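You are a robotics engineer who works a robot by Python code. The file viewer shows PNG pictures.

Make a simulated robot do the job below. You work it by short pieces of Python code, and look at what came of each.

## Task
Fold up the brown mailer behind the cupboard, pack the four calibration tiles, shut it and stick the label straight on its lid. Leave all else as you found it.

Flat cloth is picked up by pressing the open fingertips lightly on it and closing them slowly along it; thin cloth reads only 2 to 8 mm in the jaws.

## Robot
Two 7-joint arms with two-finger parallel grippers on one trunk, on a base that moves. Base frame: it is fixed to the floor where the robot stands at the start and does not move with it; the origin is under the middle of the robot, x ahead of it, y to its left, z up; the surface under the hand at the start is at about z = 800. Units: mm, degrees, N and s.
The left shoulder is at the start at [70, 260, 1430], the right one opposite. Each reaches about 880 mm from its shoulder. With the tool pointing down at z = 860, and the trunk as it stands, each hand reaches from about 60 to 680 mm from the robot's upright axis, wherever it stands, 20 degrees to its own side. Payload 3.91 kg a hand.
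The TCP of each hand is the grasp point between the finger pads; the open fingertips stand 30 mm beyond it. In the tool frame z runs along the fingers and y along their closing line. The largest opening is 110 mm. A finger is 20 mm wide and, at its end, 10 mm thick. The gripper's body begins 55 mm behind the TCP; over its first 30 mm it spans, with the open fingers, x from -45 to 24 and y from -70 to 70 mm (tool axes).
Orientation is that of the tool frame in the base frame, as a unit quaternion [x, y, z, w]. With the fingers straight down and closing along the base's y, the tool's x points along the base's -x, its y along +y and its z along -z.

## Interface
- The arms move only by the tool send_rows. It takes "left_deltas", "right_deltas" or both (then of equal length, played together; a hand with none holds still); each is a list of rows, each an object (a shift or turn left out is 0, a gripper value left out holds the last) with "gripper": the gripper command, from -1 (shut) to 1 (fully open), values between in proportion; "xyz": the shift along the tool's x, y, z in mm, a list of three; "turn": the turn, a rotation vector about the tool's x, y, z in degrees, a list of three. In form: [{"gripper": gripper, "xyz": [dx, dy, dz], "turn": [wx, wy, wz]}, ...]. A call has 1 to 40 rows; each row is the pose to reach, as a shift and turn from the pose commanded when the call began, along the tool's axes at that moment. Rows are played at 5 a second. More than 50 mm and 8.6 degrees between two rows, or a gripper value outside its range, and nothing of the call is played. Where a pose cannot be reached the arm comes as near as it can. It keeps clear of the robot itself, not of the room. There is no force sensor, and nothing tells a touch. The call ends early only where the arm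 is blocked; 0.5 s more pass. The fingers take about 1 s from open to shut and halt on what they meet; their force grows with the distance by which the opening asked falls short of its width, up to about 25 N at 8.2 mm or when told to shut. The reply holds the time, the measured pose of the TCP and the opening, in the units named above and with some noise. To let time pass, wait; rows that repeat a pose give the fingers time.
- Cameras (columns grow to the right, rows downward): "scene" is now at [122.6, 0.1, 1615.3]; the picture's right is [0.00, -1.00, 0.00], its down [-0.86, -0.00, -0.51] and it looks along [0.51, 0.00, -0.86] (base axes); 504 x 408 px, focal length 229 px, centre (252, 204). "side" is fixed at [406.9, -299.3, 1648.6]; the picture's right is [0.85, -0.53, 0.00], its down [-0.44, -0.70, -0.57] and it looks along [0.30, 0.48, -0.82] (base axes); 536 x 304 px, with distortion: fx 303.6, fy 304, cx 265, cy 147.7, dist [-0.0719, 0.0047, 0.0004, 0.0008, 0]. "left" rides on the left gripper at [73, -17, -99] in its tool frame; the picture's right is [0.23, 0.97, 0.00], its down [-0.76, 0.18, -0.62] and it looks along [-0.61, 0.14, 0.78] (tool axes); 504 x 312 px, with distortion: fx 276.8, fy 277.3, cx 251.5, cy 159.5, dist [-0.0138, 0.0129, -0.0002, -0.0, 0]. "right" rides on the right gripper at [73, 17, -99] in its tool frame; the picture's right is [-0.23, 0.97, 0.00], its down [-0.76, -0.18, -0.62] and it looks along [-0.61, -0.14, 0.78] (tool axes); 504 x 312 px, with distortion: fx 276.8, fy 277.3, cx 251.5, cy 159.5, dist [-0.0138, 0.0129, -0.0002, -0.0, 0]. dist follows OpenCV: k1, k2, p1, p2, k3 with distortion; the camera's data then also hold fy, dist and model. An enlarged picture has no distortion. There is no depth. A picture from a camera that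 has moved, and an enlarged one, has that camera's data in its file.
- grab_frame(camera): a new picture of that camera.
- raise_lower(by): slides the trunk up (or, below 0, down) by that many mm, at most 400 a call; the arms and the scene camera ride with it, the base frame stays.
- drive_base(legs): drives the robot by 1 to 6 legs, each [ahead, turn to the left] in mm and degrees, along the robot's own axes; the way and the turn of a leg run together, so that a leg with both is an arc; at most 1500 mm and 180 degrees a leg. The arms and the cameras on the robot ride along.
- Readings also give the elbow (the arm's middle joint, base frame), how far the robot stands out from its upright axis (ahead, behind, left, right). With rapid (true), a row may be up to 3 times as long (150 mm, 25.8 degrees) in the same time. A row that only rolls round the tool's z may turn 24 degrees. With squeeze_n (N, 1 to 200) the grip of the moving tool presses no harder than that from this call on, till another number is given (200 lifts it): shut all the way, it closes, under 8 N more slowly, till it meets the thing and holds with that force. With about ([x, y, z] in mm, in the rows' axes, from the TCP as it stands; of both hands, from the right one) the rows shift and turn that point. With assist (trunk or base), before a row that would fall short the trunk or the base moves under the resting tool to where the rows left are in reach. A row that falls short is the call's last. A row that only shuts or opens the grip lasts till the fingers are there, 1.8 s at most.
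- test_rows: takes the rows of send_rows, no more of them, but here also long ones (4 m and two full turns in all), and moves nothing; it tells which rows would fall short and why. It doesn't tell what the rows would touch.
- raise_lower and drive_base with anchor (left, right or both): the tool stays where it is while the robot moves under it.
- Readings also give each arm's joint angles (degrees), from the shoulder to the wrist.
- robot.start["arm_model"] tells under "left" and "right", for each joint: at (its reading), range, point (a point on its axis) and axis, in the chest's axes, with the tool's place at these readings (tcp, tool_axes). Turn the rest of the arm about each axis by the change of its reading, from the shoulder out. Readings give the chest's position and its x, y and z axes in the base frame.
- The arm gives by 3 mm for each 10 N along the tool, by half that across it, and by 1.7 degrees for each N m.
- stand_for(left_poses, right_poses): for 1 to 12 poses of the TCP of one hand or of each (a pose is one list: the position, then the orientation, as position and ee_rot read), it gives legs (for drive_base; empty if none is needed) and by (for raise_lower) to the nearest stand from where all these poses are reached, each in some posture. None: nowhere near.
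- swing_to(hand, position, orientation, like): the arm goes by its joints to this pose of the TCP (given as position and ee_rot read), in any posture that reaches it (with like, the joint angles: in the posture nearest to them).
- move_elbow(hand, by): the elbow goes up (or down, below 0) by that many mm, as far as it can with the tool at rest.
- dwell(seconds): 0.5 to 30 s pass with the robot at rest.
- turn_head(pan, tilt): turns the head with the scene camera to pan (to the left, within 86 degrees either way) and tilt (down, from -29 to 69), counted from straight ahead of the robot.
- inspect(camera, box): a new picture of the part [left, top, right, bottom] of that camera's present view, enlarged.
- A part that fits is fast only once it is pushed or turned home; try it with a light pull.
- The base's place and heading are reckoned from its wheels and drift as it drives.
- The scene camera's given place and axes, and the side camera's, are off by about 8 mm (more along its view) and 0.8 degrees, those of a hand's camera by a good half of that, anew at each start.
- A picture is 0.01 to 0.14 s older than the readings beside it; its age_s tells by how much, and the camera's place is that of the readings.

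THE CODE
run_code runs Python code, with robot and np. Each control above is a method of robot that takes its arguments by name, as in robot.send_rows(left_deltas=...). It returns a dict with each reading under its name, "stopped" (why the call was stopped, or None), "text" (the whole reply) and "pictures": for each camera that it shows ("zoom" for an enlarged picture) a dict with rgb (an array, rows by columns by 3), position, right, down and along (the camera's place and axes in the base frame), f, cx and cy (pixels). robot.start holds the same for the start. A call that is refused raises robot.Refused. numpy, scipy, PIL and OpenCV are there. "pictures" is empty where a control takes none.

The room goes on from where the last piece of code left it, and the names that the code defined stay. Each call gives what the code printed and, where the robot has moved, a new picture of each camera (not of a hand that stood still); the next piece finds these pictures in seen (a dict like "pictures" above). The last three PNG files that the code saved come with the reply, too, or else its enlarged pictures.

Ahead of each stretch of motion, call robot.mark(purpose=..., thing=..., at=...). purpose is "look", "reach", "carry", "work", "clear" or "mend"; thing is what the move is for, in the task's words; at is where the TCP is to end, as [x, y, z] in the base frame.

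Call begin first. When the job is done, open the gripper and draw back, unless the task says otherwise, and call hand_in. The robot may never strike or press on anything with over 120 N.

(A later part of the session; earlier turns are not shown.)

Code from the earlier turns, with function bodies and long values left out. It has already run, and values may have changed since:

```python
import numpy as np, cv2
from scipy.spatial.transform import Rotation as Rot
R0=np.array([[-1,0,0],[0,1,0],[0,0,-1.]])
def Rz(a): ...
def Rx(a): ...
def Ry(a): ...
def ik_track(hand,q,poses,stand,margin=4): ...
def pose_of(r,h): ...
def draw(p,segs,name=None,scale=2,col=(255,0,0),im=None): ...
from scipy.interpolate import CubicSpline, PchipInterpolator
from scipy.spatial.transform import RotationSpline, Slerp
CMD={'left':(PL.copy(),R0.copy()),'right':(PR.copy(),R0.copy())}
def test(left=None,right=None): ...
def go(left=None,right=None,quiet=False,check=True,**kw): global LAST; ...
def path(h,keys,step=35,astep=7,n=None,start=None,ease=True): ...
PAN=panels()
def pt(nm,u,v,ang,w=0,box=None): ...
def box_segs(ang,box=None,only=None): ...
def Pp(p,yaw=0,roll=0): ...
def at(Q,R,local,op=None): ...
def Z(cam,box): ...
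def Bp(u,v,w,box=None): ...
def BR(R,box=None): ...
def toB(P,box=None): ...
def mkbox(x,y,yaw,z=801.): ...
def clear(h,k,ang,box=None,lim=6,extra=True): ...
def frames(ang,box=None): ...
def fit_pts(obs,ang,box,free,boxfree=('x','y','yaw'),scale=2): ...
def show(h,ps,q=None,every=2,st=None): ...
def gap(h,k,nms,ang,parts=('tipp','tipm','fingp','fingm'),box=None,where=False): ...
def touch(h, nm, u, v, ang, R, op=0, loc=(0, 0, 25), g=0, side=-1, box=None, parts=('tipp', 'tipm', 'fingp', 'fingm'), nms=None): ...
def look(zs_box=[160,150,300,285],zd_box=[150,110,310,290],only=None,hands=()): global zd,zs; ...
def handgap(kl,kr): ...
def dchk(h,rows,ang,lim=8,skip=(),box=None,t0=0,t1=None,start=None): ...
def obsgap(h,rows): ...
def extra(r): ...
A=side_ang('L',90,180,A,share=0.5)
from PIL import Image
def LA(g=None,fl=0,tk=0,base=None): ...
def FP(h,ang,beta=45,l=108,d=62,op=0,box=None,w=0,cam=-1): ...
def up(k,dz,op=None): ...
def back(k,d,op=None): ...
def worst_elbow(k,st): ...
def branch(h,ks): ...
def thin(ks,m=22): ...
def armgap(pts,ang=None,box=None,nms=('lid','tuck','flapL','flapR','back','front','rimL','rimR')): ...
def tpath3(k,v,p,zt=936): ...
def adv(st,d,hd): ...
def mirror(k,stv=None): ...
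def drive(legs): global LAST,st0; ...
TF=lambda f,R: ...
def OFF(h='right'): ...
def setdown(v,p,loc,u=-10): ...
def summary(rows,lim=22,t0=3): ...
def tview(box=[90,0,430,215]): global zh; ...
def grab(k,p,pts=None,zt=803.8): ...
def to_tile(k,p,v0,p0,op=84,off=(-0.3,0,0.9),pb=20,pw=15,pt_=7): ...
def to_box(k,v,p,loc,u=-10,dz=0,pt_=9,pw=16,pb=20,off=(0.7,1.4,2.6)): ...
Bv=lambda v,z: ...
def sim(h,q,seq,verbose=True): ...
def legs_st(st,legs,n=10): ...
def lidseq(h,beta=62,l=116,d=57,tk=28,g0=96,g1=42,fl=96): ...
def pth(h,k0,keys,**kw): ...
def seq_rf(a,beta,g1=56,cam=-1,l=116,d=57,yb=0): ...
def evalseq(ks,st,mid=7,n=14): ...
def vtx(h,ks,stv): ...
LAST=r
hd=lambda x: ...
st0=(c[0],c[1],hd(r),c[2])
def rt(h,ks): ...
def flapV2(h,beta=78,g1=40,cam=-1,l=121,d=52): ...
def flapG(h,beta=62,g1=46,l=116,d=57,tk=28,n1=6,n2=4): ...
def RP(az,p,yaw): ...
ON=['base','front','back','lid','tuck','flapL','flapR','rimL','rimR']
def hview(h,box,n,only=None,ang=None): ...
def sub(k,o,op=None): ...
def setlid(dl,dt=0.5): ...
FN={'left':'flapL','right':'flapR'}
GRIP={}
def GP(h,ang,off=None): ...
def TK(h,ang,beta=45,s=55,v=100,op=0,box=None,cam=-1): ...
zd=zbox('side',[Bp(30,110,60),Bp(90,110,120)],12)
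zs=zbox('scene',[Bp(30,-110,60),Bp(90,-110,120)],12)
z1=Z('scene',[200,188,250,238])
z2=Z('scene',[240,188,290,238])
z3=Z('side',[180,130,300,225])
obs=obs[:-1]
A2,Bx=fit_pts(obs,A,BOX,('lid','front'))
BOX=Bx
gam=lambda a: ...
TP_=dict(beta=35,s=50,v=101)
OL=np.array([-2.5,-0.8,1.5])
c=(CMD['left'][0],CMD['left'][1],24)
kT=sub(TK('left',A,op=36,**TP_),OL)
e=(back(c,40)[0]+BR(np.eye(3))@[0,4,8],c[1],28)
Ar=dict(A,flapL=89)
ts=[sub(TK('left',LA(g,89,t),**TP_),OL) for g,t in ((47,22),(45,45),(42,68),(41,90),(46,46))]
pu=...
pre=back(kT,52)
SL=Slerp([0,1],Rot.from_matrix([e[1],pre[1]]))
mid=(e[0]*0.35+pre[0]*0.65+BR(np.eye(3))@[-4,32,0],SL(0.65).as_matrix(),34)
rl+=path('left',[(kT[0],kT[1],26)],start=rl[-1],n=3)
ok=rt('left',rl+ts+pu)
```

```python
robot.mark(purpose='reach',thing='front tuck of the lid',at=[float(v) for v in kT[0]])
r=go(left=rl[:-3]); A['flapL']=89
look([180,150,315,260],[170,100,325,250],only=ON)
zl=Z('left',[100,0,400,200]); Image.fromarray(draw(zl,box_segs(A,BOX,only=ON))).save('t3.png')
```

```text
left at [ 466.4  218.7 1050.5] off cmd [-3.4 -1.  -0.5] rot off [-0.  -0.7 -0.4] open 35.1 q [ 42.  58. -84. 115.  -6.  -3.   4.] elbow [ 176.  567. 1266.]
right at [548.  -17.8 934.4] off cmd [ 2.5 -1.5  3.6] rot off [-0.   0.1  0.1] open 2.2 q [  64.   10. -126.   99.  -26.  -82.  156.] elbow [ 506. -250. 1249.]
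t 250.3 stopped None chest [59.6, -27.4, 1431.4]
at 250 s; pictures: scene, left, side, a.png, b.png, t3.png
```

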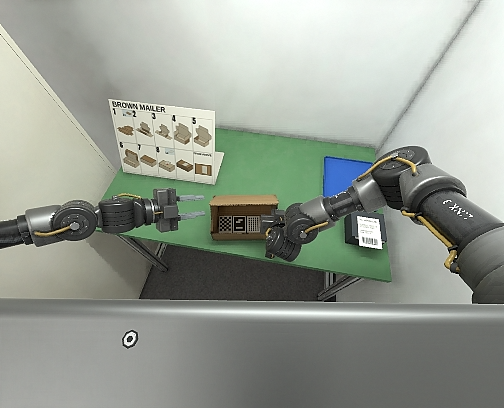

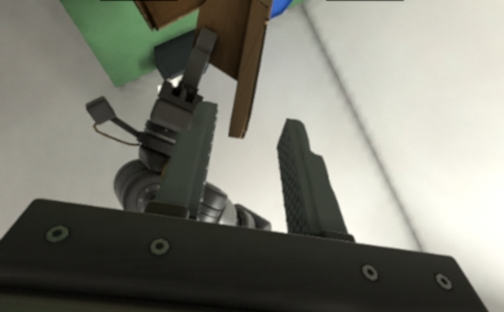

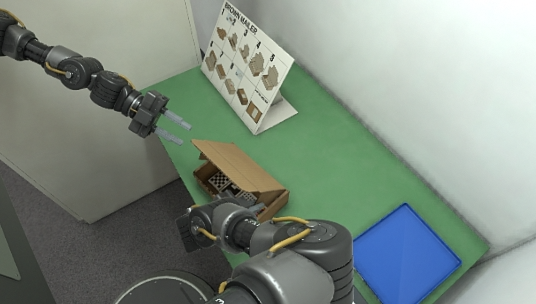

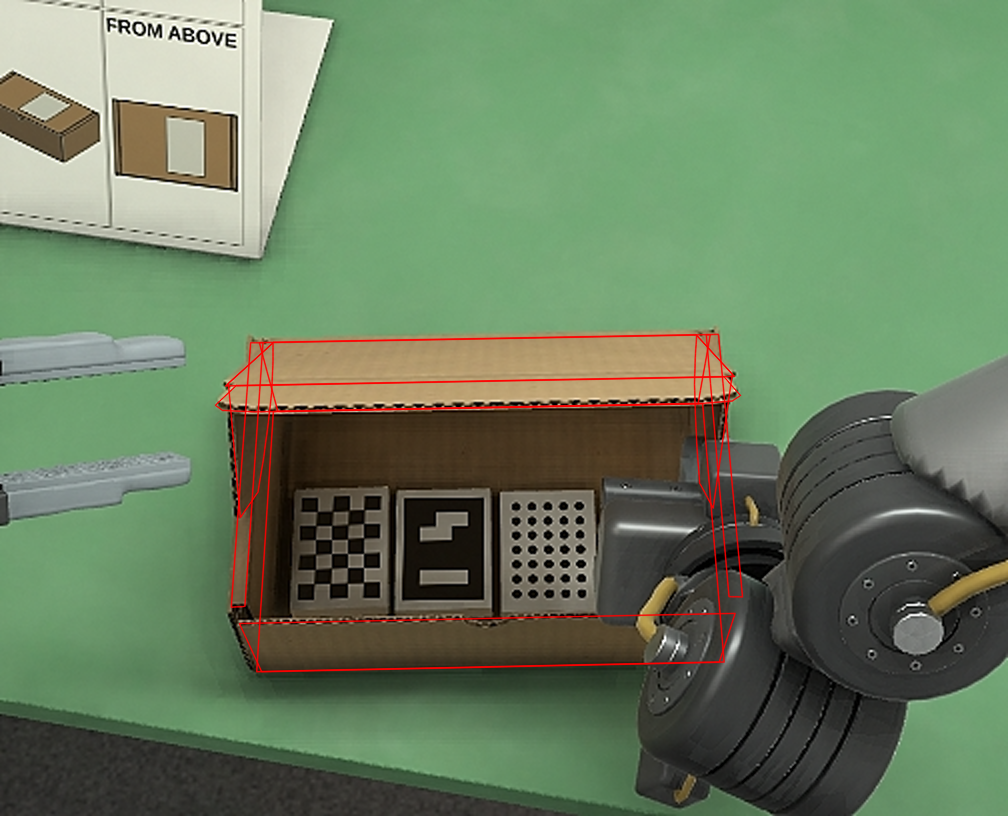

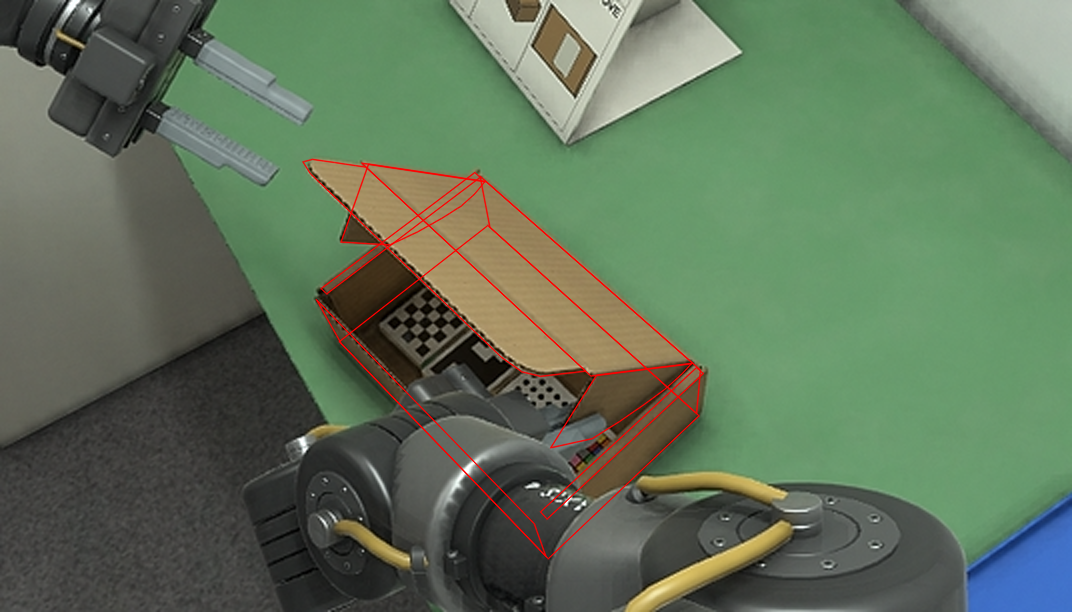

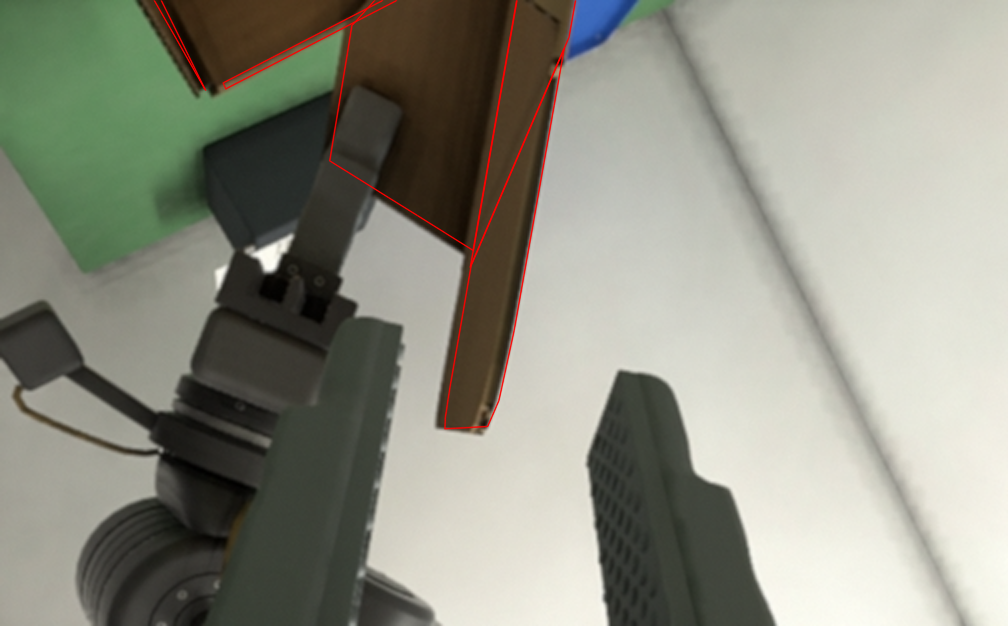

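```python
OL=np.array([-3.2,-0.9,0.3]); kT=sub(TK('left',A,op=24,**TP_),OL)
r=go(left=path('left',[kT],n=4)+[(kT[0],kT[1],0)])
Rf,tf=frames(A)['tuck']; P,R=pose_of(r,'left'); l_=Rf.T@(P-tf); print('grip',l_.round(1)); l_[2]=0
GRIP['left']=(l_,Rf.T@CMD['left'][1],OFF('left')); FN['left']='tuck'
# right: let go, leave low round the lid's edge, stand behind the back wall
OR=np.array([1.5,-0.5,3.0]); c=(CMD['right'][0],CMD['right'][1],24)
e=sub(FP('right',A,78,133,84,26),OFF('right')); Rs=BR(Ry(-3)@Rx(15)@Rz(90)@R0)
stop=sub(touch('right','back',76.5+50,-42,A,Rs,op=0,loc=(0,0,30),g=5),OR); print('stop',toB(stop[0]+OR).round(1),toB(stop[0]+OR+stop[1]@[0,0,30]).round(1))
rr=[c]+path('right',[e,(Bp(-48,-178,135),BR(Pp(24,12,-6)),20),(Bp(62,-178,125),BR(Pp(4,70,10)),0),(stop[0]+BR(np.eye(3))@[22,-45,28],Rs,0),stop],start=c,step=42,astep=8)
Ar=dict(A,flapR=89); print(len(rr)); show('right',rr,every=3); dchk('right',rr,Ar,lim=16,t0=1); print(min(worst_elbow(k,st0) for k in rr),test(right=rr)[:200],obsgap('right',rr))
o=ik_track('right',np.array(LAST['right_joint angles']),[k[:2] for k in rr],st0); print('arm gap',[round(armgap(x[3],Ar)) for x in o[::2]])
```

```text
left at [ 495.   181.3 1029.7] off cmd [-2.9 -0.8  0.5] rot off [-0.1 -0.6 -0.5] open 2.4 q [ 43.  50. -85. 109.  -5.  -5.   5.] elbow [ 215.  542. 1237.]
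right at [548.  -17.8 934.5] off cmd [ 2.5 -1.5  3.7] rot off [-0.2  0.1  0.2] open 2.2 q [  64.   10. -126.   98.  -26.  -82.  155.] elbow [ 503. -255. 1247.]
t 252.2 stopped None chest [59.2, -27.2, 1431.4]
grip [350.5 101.   -0.4]
stop [ 95.4 -49.8  79.3] [ 96.9 -42.   50.4]
22
   3 [514. -24. 921.] [  60.   11. -124.  100.  -28.  -84.  153.] elb [ 493. -263. 1228.] err 0
   6 [536. -71. 931.] [ 48.  23. -90. 102. -59. -73. 139.] elb [ 458. -344. 1193.] err 0
   9 [570. -90. 936.] [ 55.  24. -87.  96. -69. -54. 129.] elb [ 483. -342. 1225.] err 0
   12 [608. -86. 934.] [ 59.  26. -90.  87. -58. -36.  97.] elb [ 497. -351. 1252.] err 0
   15 [648. -75. 929.] [ 64.  21. -93.  70. -57. -17.  70.] elb [ 514. -315. 1273.] err 0
   18 [687. -28. 919.] [  67.    6. -101.   41.  -55.    3.   43.] elb [ 518. -221. 1281.] err 0
   21 [687.  50. 891.] [  66.  -13. -141.   18.  -31.   35.   60.] elb [ 473. -114. 1260.] err 3
   22 [669.  65. 877.] [  64.  -14. -141.   18.  -30.   33.   62.] elb [ 464. -106. 1252.] err 3
right closest (mm,row,lag): {'tipm/flapR': (2.0, 1.0, 0), 'fingm/flapR': (2.0, 1.0, 0), 'tipm/outR': (15.0, 3.0, 0), 'tipm/rimR': (15.0, 3.0, 0), 'tipm/inR': (15.0, 3.0, 0), 'tipp/flapR': (4.0, 5.5, 0.18), 'fingp/flapR': (8.0, 5.75, 0.18), 'tipp/outR': (14.0, 19.0, 0.18), 'house/lid': (-0.0, 22.0, 0), 'tipp/back': (8.0, 22.0, 0), 'fingp/back': (4.0, 22.0, 0), 'tipp/lid': (8.0, 22.0, 0), 'fingp/lid': (4.0, 22.0, 0), 'house/flapR': (14.0, 22.0, 0.18)}
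-394 every row is in reach {'disp': (159, 'cam'), 'tray': (149, 'tipm'), 'card': (172, 'sidebox'), 'label': (170, 'cam')}
arm gap [42, 69, 49, 35, 30, 39, 56, 75, 87, 82, 62]
at 252 s; pictures: scene, left, side
```

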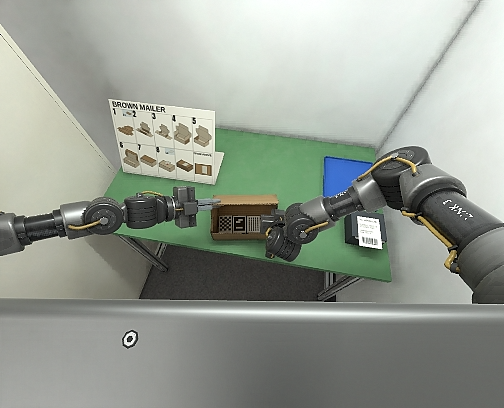

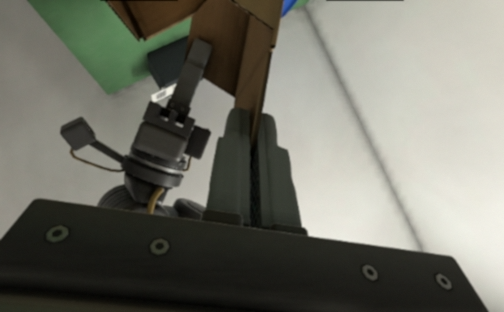

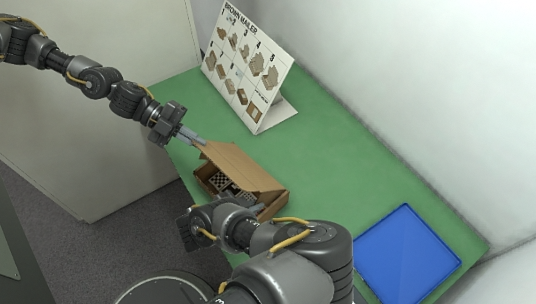

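```python
Rs=BR(Rx(17)@Rz(90)@R0)
stopT=touch('right','back',76.5+57,-58,A,Rs,op=0,loc=(0,0,30),g=5); stop=sub(stopT,OR); print('stop',toB(stopT[0]).round(1),toB(stopT[0]+stopT[1]@[0,0,30]).round(1))
c=(CMD['right'][0]+BR(np.eye(3))@[0,-2,0],CMD['right'][1],26)
e=sub(FP('right',dict(A,flapR=91),78,140,92,26),OFF('right'))
rr=[c]+path('right',[e,(Bp(-62,-176,132),BR(Pp(27,8,-6)),14),(Bp(62,-182,125),BR(Pp(4,68,10)),0),(stop[0]+BR(np.eye(3))@[14,-50,24],Rs,0),stop],start=c,step=42,astep=8)
print(len(rr)); show('right',rr,every=4); dchk('right',[(k[0]+OR,k[1],k[2]) for k in rr],Ar,lim=16,t0=2); print(min(worst_elbow(k,st0) for k in rr),test(right=rr)[:200])
print([handgap((CMD['left'][0],CMD['left'][1],2),k)[0] for k in rr[::4]])
# tuck fold for the left hand
g0=gam(A); seq=[(g0+(41-g0)*e_,90*e_) for e_ in [0.7*t+0.3*t*t*(3-2*t) for t in np.arange(1,17)/16]]
seq+=[(41+5*t,90-42*t) for t in np.arange(1,7)/6]
rl=[GP('left',LA(g,89,t)) for g,t in seq]
print(max(np.degrees(Rot.from_matrix(b[1]@a[1].T).magnitude()) for a,b in zip([CMD['left']]+rl[:-1],rl)))
show('left',rl,every=4); print(rt('left',rl+pu))
```

```text
stop [ 91.5 -66.8  86. ] [ 91.5 -58.   57.3]
22
   4 [508. -43. 923.] [  59.   15. -120.  104.  -32.  -83.  148.] elb [ 490. -290. 1225.] err 0
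   8 [552. -92. 933.] [ 40.  23. -68.  98. -75. -69. 127.] elb [ 430. -351. 1165.] err 0
   12 [611. -86. 931.] [ 50.  26. -73.  85. -63. -42.  87.] elb [ 469. -359. 1212.] err 0
   16 [664. -72. 926.] [ 60.  17. -79.  56. -65. -18.  51.] elb [ 507. -291. 1252.] err 0
   20 [692.   7. 906.] [  66.   -9. -127.   15.  -44.   36.   43.] elb [ 485. -133. 1265.] err 0
   22 [669.  48. 884.] [  63.  -14. -139.   13.  -33.   40.   57.] elb [ 462. -109. 1247.] err 0
right closest (mm,row,lag): {'tipm/flapR': (6.0, 2.0, 0), 'fingm/flapR': (7.0, 2.0, 0.18), 'tipp/flapR': (10.0, 4.25, 0.18), 'tipp/outR': (13.0, 20.25, 0.18), 'tipp/back': (5.0, 22.0, 0), 'tipp/lid': (5.0, 22.0, 0), 'fingp/back': (7.0, 22.0, 0), 'fingp/lid': (5.0, 22.0, 0), 'house/lid': (6.0, 22.0, 0), 'house/flapR': (7.0, 22.0, 0), 'tipm/back': (15.0, 22.0, 0), 'tipm/lid': (15.0, 22.0, 0)}
-400 every row is in reach
[126, 165, 190, 213, 231, 180]
7.833333333333346
   4 [ 482.  179. 1011.] [ 32.  48. -86. 106.  14.  -1. -23.] elb [ 182.  526. 1201.] err 0
   8 [471. 176. 983.] [ 24.  42. -88.  93.  33.  18. -48.] elb [ 162.  488. 1155.] err 0
   12 [471. 176. 954.] [ 19.  30. -84.  67.  47.  45. -59.] elb [ 165.  420. 1107.] err 0
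   16 [479. 178. 935.] [ 16.  13. -62.  34.  48.  81. -66.] elb [ 189.  317. 1076.] err 0
   20 [470. 176. 964.] [ 22.  34. -91.  76.  47.  34. -54.] elb [ 171.  448. 1126.] err 0
   22 [471. 176. 980.] [ 26.  41. -92.  90.  38.  20. -48.] elb [ 172.  485. 1155.] err 0
ok
at 252 s; pictures: scene, side
```

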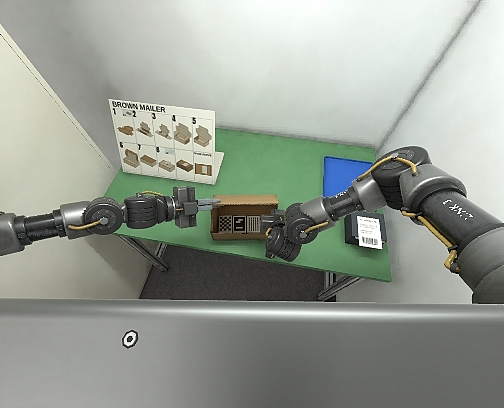

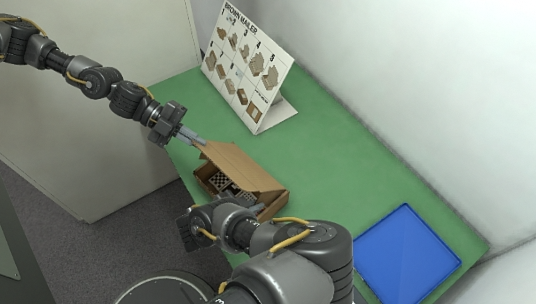

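```python
stopT=touch('right','back',76.5+57,-63,A,Rs,op=0,loc=(0,0,30),g=5); stop=sub(stopT,OR)
rr=[c]+path('right',[e,(Bp(-62,-176,132),BR(Pp(27,8,-6)),14),(Bp(62,-182,125),BR(Pp(4,68,10)),0),(stop[0]+BR(np.eye(3))@[12,-50,24],Rs,0),stop],start=c,step=42,astep=8)
hold=(CMD['left'][0],CMD['left'][1],0); n0=len(rr)-16
RL=[hold]*n0+rl[:16]; sq=[(g0,0)]*n0+seq[:16]
bad=[(i+1,x) for i,(k,(g,t)) in enumerate(zip(rr,sq)) for x in clear('right',(k[0]+OR,k[1],k[2]),dict(LA(g,89,t),flapR=89),lim=14) if 'tuck' in x or ('lid' in x and 'house' in x)]; print(n0,bad,min(handgap(a_,b_)[0] for a_,b_ in list(zip(RL,rr))[::2]))
if not bad:
    robot.mark(purpose='work',thing='front tuck of the lid',at=[float(v) for v in RL[-1][0]])
    r=go(RL,rr); A.update(LA(41,89,90)); extra(r)
    look([180,150,315,260],[170,100,325,250],only=ON)
```

```text
6 [(9, 'house/tuck 14')] 127
at 252 s; pictures: none, as the robot has not moved
```

```python
robot.mark(purpose='work',thing='front tuck of the lid',at=[float(v) for v in RL[-1][0]])
r=go(RL,rr); A.update(LA(41,89,90)); extra(r)
look([180,150,315,260],[170,100,325,250],only=ON)
```

```text
left at [474.2 177.2 934.5] off cmd [-4.7 -0.8 -0.5] rot off [ 0.1 -0.1 -0.3] open 2.4 q [ 16.  13. -64.  36.  48.  80. -67.] elbow [ 185.  322. 1074.]
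right at [669.4  41.2 887.2] off cmd [-0.3 -1.6  3.2] rot off [-0.1 -0.1 -0. ] open 0.0 q [  65.  -11. -131.   19.  -38.   33.   51.] elbow [ 475. -121. 1259.]
t 257.5 stopped None chest [59.2, -27.3, 1431.3]
[]
at 258 s; pictures: scene, right, left, side, a.png, b.png
```

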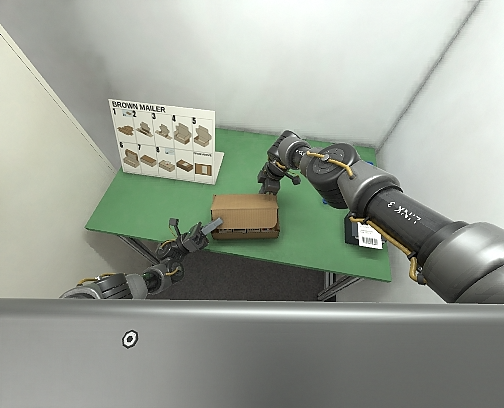

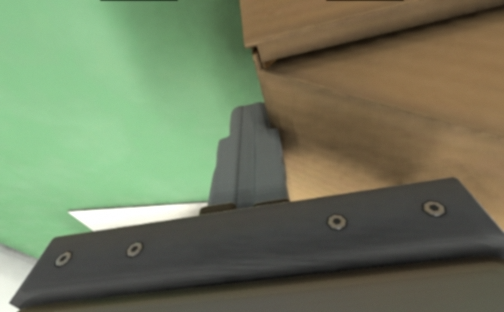

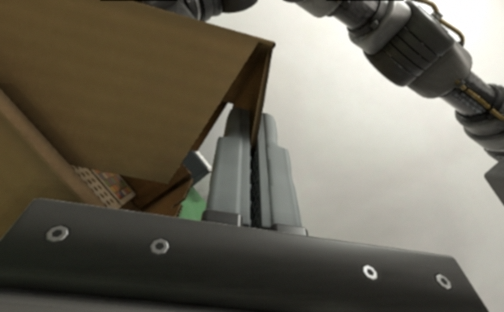

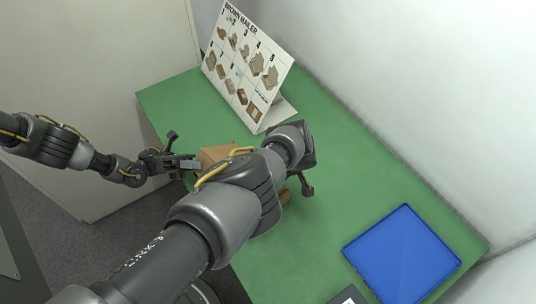

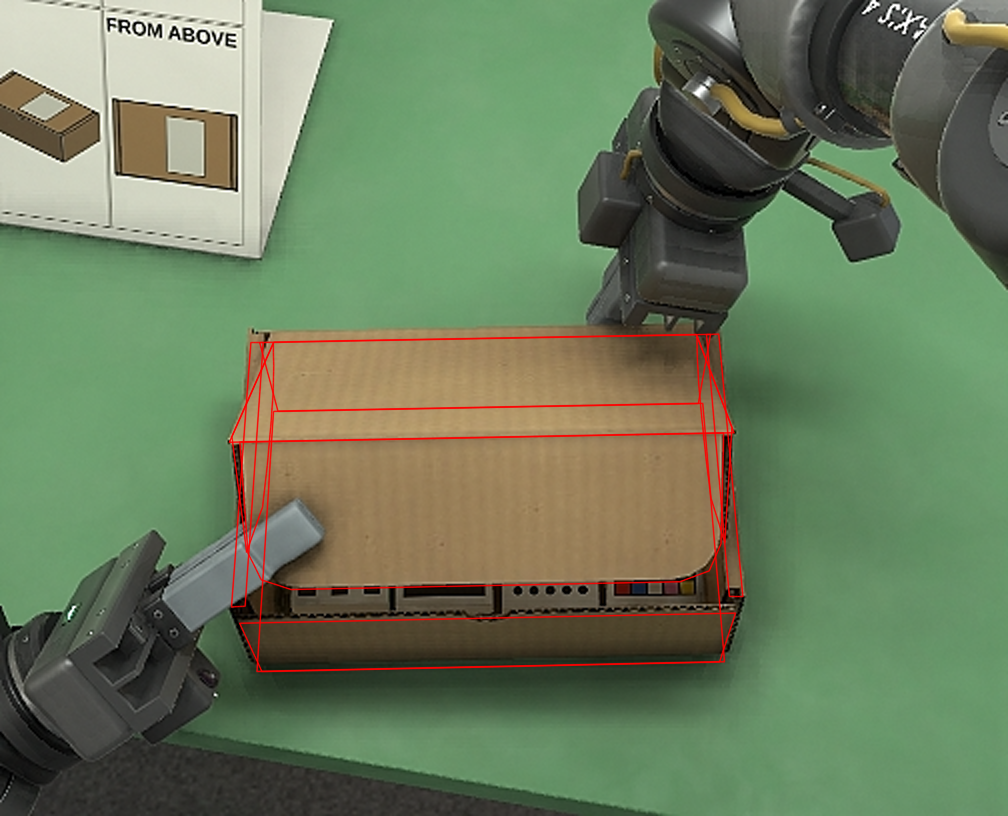

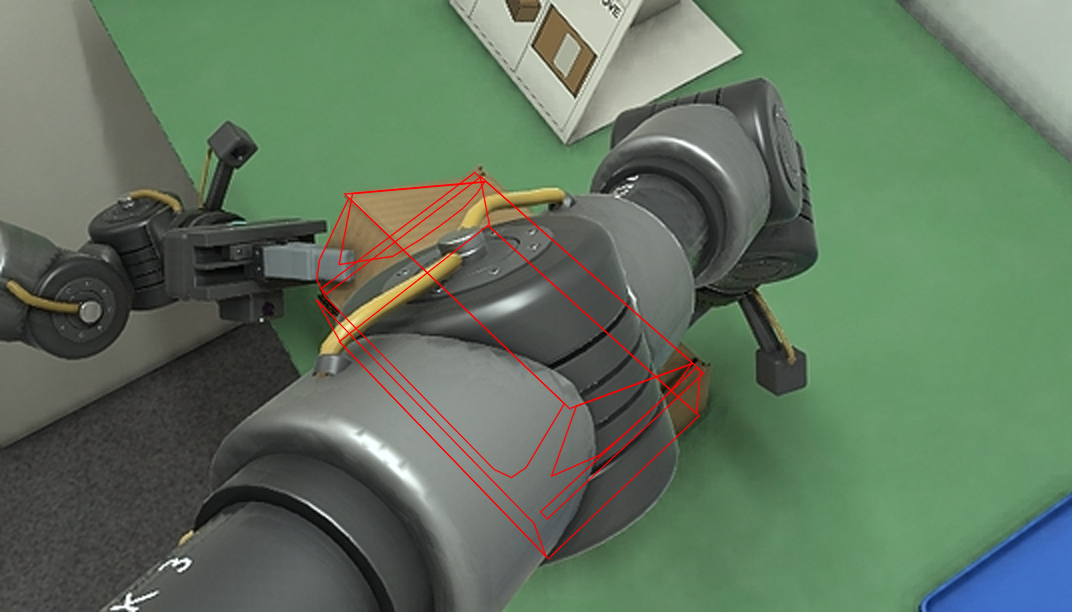

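```python
BOX=mkbox(*(BOX['c'][:2]+Rz(BOX['yaw'])[:2,:2]@[4,0]),BOX['yaw']); A.update(LA(40,89,90))
z1=Z('scene',[200,190,252,242]); z2=Z('scene',[238,188,290,240]); z3=Z('right',[180,0,380,140])
for p,n in ((z1,'t1.png'),(z2,'t2.png'),(z3,'t3.png')): Image.fromarray(draw(p,box_segs(A,BOX,only=['front','back','lid','tuck','rimL','rimR','outR','outL']))).save(n)
```

```text
at 258 s; pictures: t1.png, t2.png, t3.png
```

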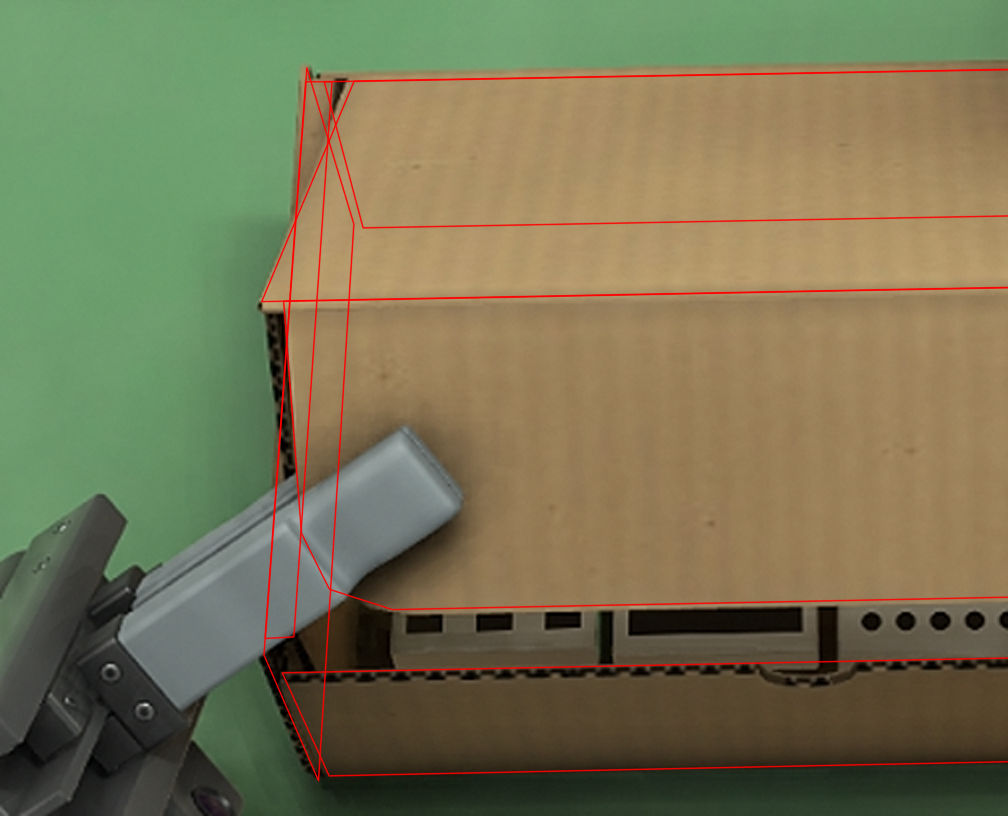

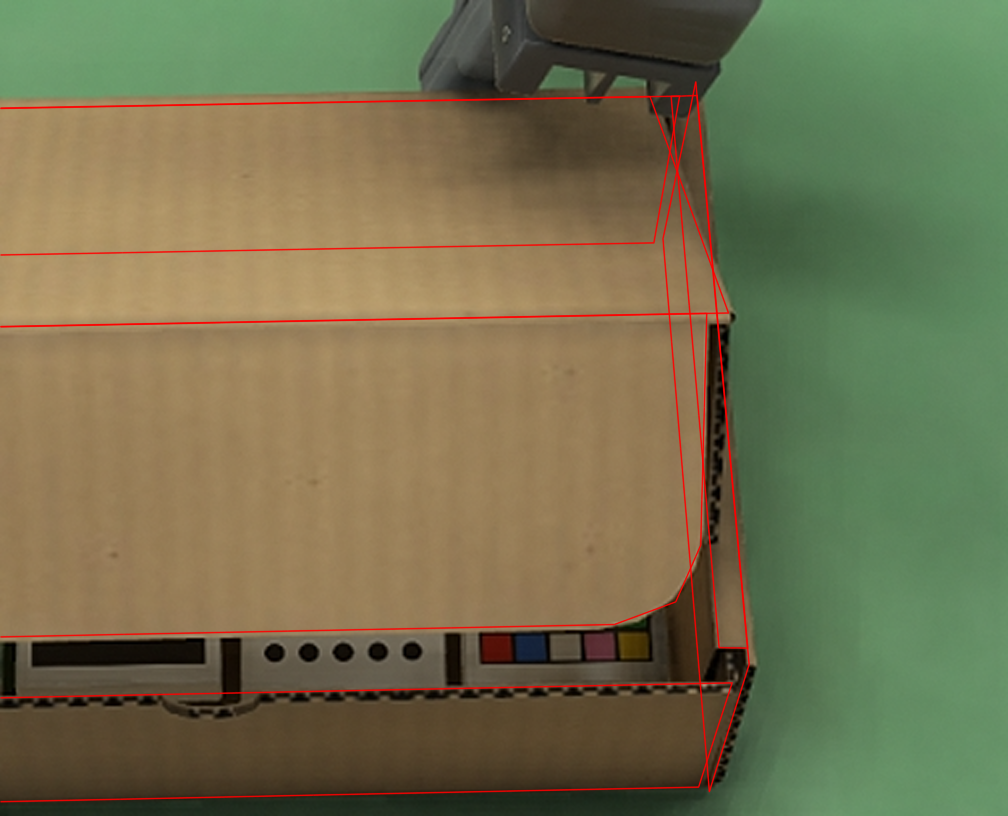

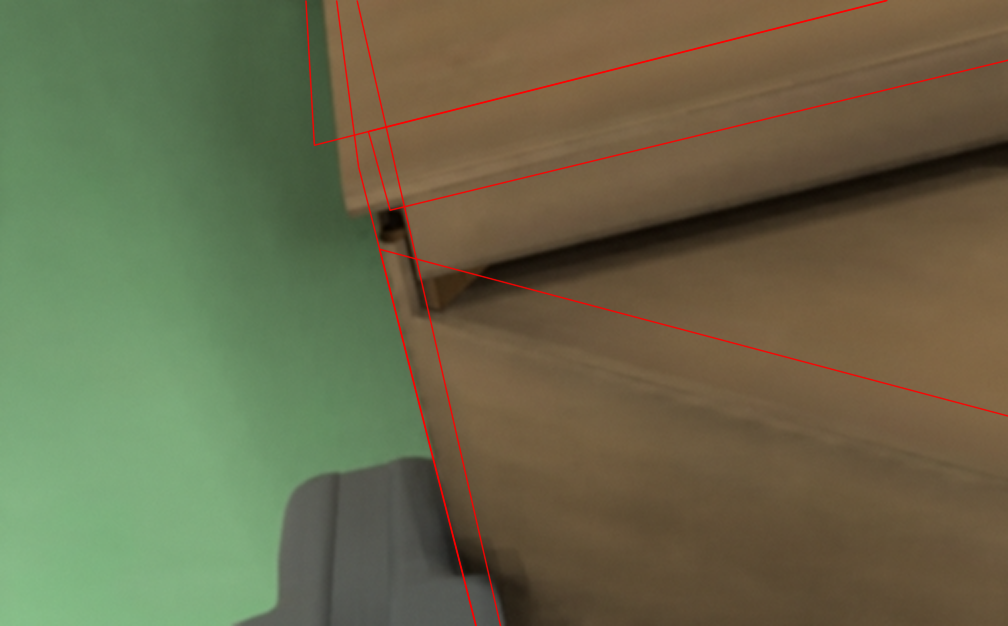

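```python
BOXp=BOX; Bold=mkbox(*(BOX['c'][:2]-Rz(BOX['yaw'])[:2,:2]@[4,0]),BOX['yaw'])
def GPb(h,ang,box):
    Rf,tf=frames(ang,box)[FN[h]]; l_,Rl,o=GRIP[h]; return (tf+Rf@l_-o,Rf@Rl,0)
rl=[GPb('left',LA(41+2*t,89,90-42*t),Bold) for t in (0.12,0.3,0.48,0.66,0.84,1.0)]
k=rl[-1]; rl+=[(k[0],k[1],44)]; rl+=path('left',[up(back(k,52,44),10)],start=(k[0],k[1],44),n=3)
robot.mark(purpose='clear',thing='front tuck of the lid',at=[float(v) for v in rl[-1][0]])
r=go(left=rl); A.update(LA(47,89,46))
look([180,150,315,260],[170,100,325,250],only=ON)
zl=Z('left',[100,0,400,200]); Image.fromarray(draw(zl,box_segs(A,BOX,only=ON))).save('t3.png')
```

```text
left at [426.1 208.8 980.8] off cmd [-1.6 -1.8  1.1] rot off [ 0.  -0.1 -0.4] open 44.4 q [ 22.  46. -93.  92.  42.  25. -51.] elbow [ 136.  504. 1164.]
right at [669.   41.3 887.4] off cmd [-0.7 -1.5  3.4] rot off [ 0.  0. -0.] open 0.0 q [  65.  -11. -131.   19.  -38.   34.   51.] elbow [ 475. -121. 1259.]
t 260.3 stopped None chest [58.0, -27.5, 1430.3]
at 260 s; pictures: scene, left, side, a.png, b.png, t3.png
```

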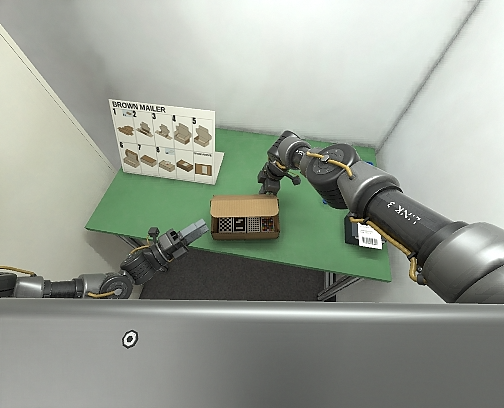

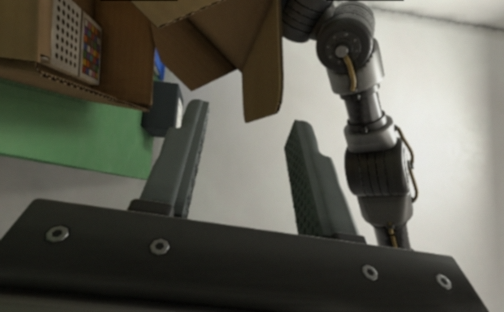

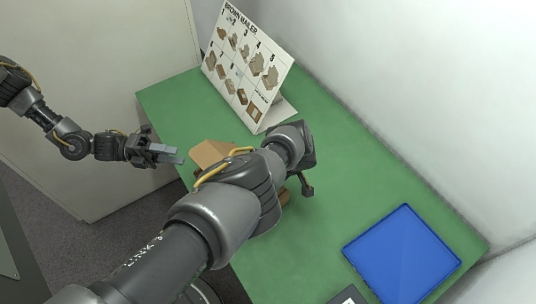

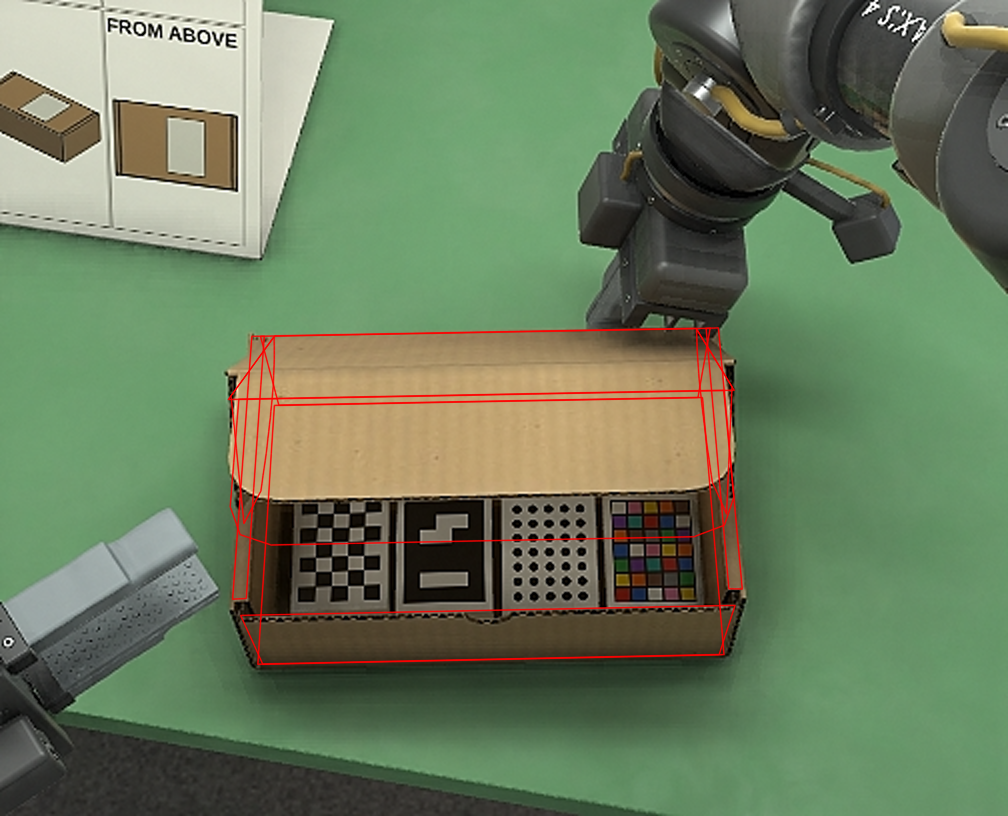

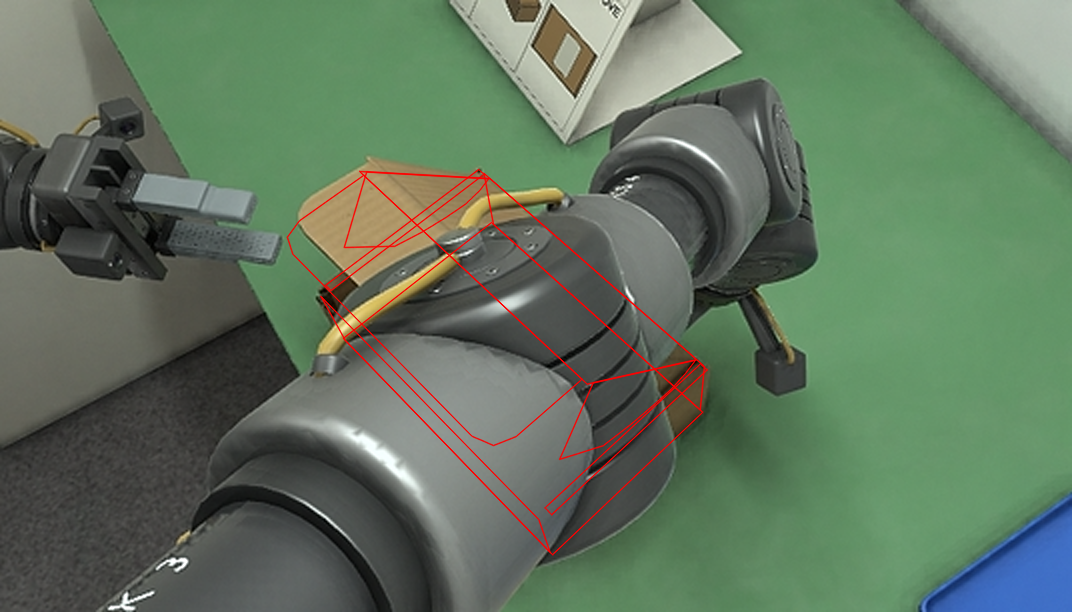

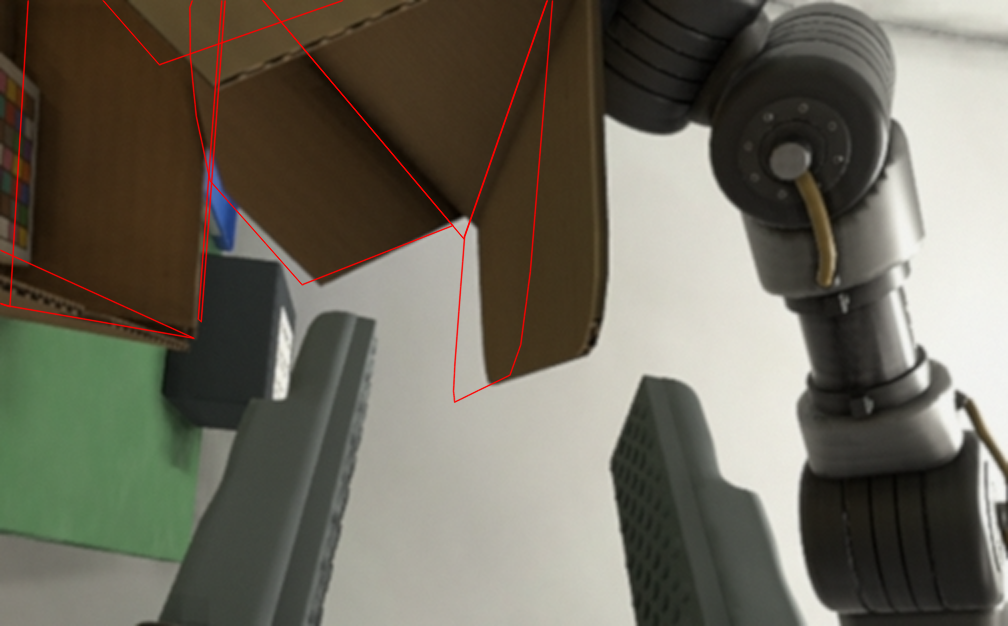

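```python
obs=[(zs,'lid',300.5,109.5,229,372),(zs,'lid',300.5,-109.5,735,360),(zs,'tuck',371,0,482,497),(zd,'lid',300.5,109.5,369,158),(zs,'outL',77.7,195.3,252,335),(zs,'outR',77.7,-195.3,718,328),(zs,'front',-151,0,487,613),(zs,'outR',-77.7,-195.3,744,598),(zs,'outL',-77.7,195.3,232,609),(zd,'outR',77.7,-195.3,708,368),(zd,'outL',77.7,195.3,479,170)]
A2,Bx=fit_pts(obs,A,BOX,('lid','tuck','front')); A.update(A2); BOX=Bx; print(gam(A),A['tuck'],A['front'])
def tipinfo(a):
    T=toB(pt('tuck',371,0,a)); F_=toB(pt('front',-151,0,a)); return T.round(1),F_.round(1)
for g,t in ((40,75),(35,92),(32,102),(29,108),(26,108),(22,106),(18,103),(14,99)):
    T,F_=tipinfo(LA(g,89,t)); print(g,t,'tip',T,'front top',F_,'inside by',round(T[0]-F_[0]-1.9,1),'above by',round(T[2]-F_[2],1))
```

```text
{'x': np.float64(568.4), 'y': np.float64(93.3), 'yaw': np.float64(12.2), 'lid': np.float64(36.5), 'tuck': np.float64(42.5), 'front': np.float64(86.9)} res [2. 1. 0. 2. 1. 4. 2. 2. 3. 1. 2.]
52.472616294864196 42.47696898623923 86.86577762128587
40 75 tip [-97.8   0.  129.8] front top [-80.6  -0.   74.4] inside by -19.1 above by 55.4
35 92 tip [-86.5   0.  100.7] front top [-80.6  -0.   74.4] inside by -7.8 above by 26.3
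32 102 tip [-76.5   0.   87. ] front top [-80.6  -0.   74.4] inside by 2.2 above by 12.6
29 108 tip [-69.9   0.   77.2] front top [-80.6  -0.   74.4] inside by 8.8 above by 2.8
26 108 tip [-69.9  -0.   69.6] front top [-80.6  -0.   74.4] inside by 8.8 above by -4.8
22 106 tip [-71.7   0.   59.8] front top [-80.6  -0.   74.4] inside by 7.0 above by -14.6
18 103 tip [-74.1  -0.   49.8] front top [-80.6  -0.   74.4] inside by 4.6 above by -24.6
14 99 tip [-77.    0.   39.7] front top [-80.6  -0.   74.4] inside by 1.7 above by -34.7
at 260 s; pictures: none, as the robot has not moved
```

```python
g0,t0_=gam(A),A['tuck']
KT=np.array([(g0,t0_),(48,55),(44,70),(40.5,85),(38,97),(36,107),(33,110),(29,110),(24,108),(19,104)])
KP=np.array([40,43,48,53,57,60,61,62,63,64.])
def interp_keys(n_sub=3):
    T=np.arange(len(KT)); ts=np.linspace(0,len(KT)-1,(len(KT)-1)*n_sub+1)
    return PchipInterpolator(T,KT)(ts),PchipInterpolator(T,KP)(ts)
GT,PP=interp_keys(3); aL=[LA(g,89,t) for g,t in GT]; RLs=[RP(-44,p,-90) for p in PP]
PARTS=('tipp','tipm','fingp','fingm')
k0=touch('left','tuck',300.5+40,-28,aL[0],RLs[0],op=0,loc=(0,0,30),g=0)
def stick2(h,nms,a_list,R_list,k0):
    k=k0; out=[k0]; info=[]
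    for i in range(1,len(a_list)):
        w=gap(h,k,nms,a_list[i-1],PARTS,None,where=True); nm,uv,loc=w[1],w[2],np.array(w[4]); info.append((uv,loc))
        Rf,tf=frames(a_list[i])[nm]; k=at(tf+Rf@[uv[0],uv[1],0],R_list[i],loc,0); n=-Rf[:,2]; d=8.
        for it in range(60):
            e=gap(h,(k[0]+n*d,k[1],0),nms,a_list[i],PARTS)
            if e<0.05: break
            d-=e
        k=(k[0]+n*d,k[1],0); out.append(k)
    return out,info
PS,info=stick2('left',['tuck'],aL,RLs,k0)
for i in range(0,len(PS),3):
    j=min(i,len(info)-1); print(GT[i].round(0),'tip',toB(PS[i][0]+PS[i][1]@[0,0,30]).round(0),'s',round(info[j][0][0]-300.5),'v',round(info[j][0][1]),'loc',info[j][1].round(0),[c for c in clear('left',PS[i],aL[i],lim=16) if not c.startswith(('tipp/tuck','tipm/tuck'))],handgap(PS[i],(CMD['right'][0],CMD['right'][1],0))[0])
OL=np.array([-2.5,-1.0,1.0]); hov=sub(up(PS[0],16),OL)
ap=path('left',[(CMD['left'][0]+BR(np.eye(3))@[2,-8,45],RP(-52,74,-90),14),(hov[0]+BR(np.eye(3))@[-12,50,12],RP(-46,48,-90),0),hov],step=42,astep=8)
print(len(ap)); dchk('left',ap,A,lim=16); rows=ap+[sub(k,OL) for k in PS[::2]]; show('left',rows,every=4); print(rt('left',rows))
```

```text
[52. 42.] tip [-54. -28. 209.] s 51 v -30 loc [-10. -11.  31.] ['fingm/tuck 16'] 95
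[48. 55.] tip [-64. -28. 188.] s 38 v -16 loc [  9. -10.  31.] [] 100
[44. 70.] tip [-69. -27. 170.] s 38 v -15 loc [ 10. -11.  30.] [] 102
[40. 85.] tip [-68. -27. 154.] s 36 v -15 loc [ 11. -10.  30.] [] 101
[38. 97.] tip [-66. -26. 144.] s 36 v -15 loc [ 11. -10.  30.] [] 98
[ 36. 107.] tip [-64. -26. 137.] s 18 v -22 loc [11. 10. 31.] [] 96
[ 33. 110.] tip [-66. -26. 130.] s 18 v -22 loc [11. 10. 31.] ['tipp/lid 16'] 98
[ 29. 110.] tip [-70. -26. 120.] s 18 v -22 loc [11. 10. 31.] ['tipp/lid 15'] 103
[ 24. 108.] tip [-75. -27. 108.] s 18 v -22 loc [11. 10. 31.] ['tipp/lid 15'] 110
[ 19. 104.] tip [-80. -27.  96.] s 18 v -22 loc [11. 10. 31.] ['tipm/front 12', 'tipp/lid 15'] 117
9
left closest (mm,row,lag): {'tipm/tuck': (9.0, 4.5, 0)}
   4 [ 436.  196. 1033.] [ 33.  55. -95. 120.  24. -16. -50.] elb [ 161.  551. 1226.] err 0
   8 [ 497.   89. 1056.] [ 62.  29. -97. 121. -32. -55.  10.] elb [ 352.  451. 1266.] err 0
   12 [ 494.   64. 1004.] [  56.   26. -103.  114.  -12.  -56.   -5.] elb [ 343.  428. 1230.] err 0
   16 [491.  68. 960.] [  47.   26. -113.  105.   31.  -43.  -37.] elb [ 299.  425. 1181.] err 0
   20 [487.  68. 938.] [  42.   25. -115.   99.   39.  -35.  -42.] elb [ 283.  416. 1161.] err 0
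   23 [477.  66. 914.] [  39.   24. -116.   94.   43.  -30.  -43.] elb [ 270.  404. 1145.] err 0
ok
at 260 s; pictures: scene, side
```

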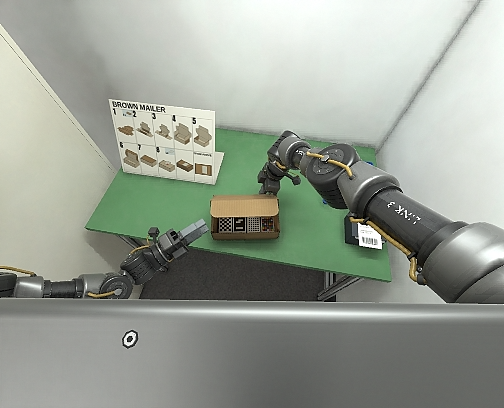

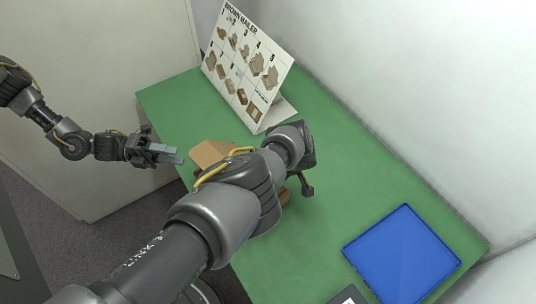

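```python
import inspect as _i
look([180,150,315,260],[170,100,325,250],only=ON)
p=robot.grab_frame(camera='left')['pictures']['left']; Image.fromarray(p['rgb']).resize((1008,624)).save('c.png')
print(ON, PARTS)
print(PAN['lid'],PAN['tuck'],PAN['flapL'],PAN['front'])
for k in PS[::3]: print(toB(k[0]).round(1), k[2])
```

```text
['base', 'front', 'back', 'lid', 'tuck', 'flapL', 'flapR', 'rimL', 'rimR'] ('tipp', 'tipm', 'fingp', 'fingm')
('back', (150, 0), (0, -1), [(150.0, -109.5), (150.0, 109.5), (300.5, 109.5), (300.5, -109.5)]) ('lid', (300.5, 0), (0, -1), [(300.5, -105), (300.5, 105), (352.87142857142857, 105), (365.9642857142857, 100), (371.0, 87), (371.0, -87), (365.9642857142857, -100), (352.87142857142857, -105)]) ('lid', (0, 109.5), (1, 0), [(152.03378378378378, 109.5), (154.06756756756758, 121), (161.1858108108108, 134), (175.4222972972973, 147), (193.72635135135135, 161), (216.09797297297297, 174.3), (271.0101351351351, 174.3), (293.3817567567568, 109.5)]) ('base', (-76.5, 0), (0, 1), [(-76.5, -116.8), (-76.5, 116.8), (-151, 116.8), (-151, -116.8)])
[-68.1 -14.6 232.1] 0
[-78.7 -13.5 210.4] 0
[-84.6 -11.8 189.9] 0
[-85.7 -10.1 172. ] 0
[-84.   -8.9 159.9] 0
[-82.4  -8.2 151.9] 0
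[-85.2  -8.1 144.3] 0
[-89.4  -8.  134.5] 0
[-94.4  -7.9 122.1] 0
[-99.   -7.9 109.3] 0
at 260 s; pictures: a.png, b.png, c.png
```

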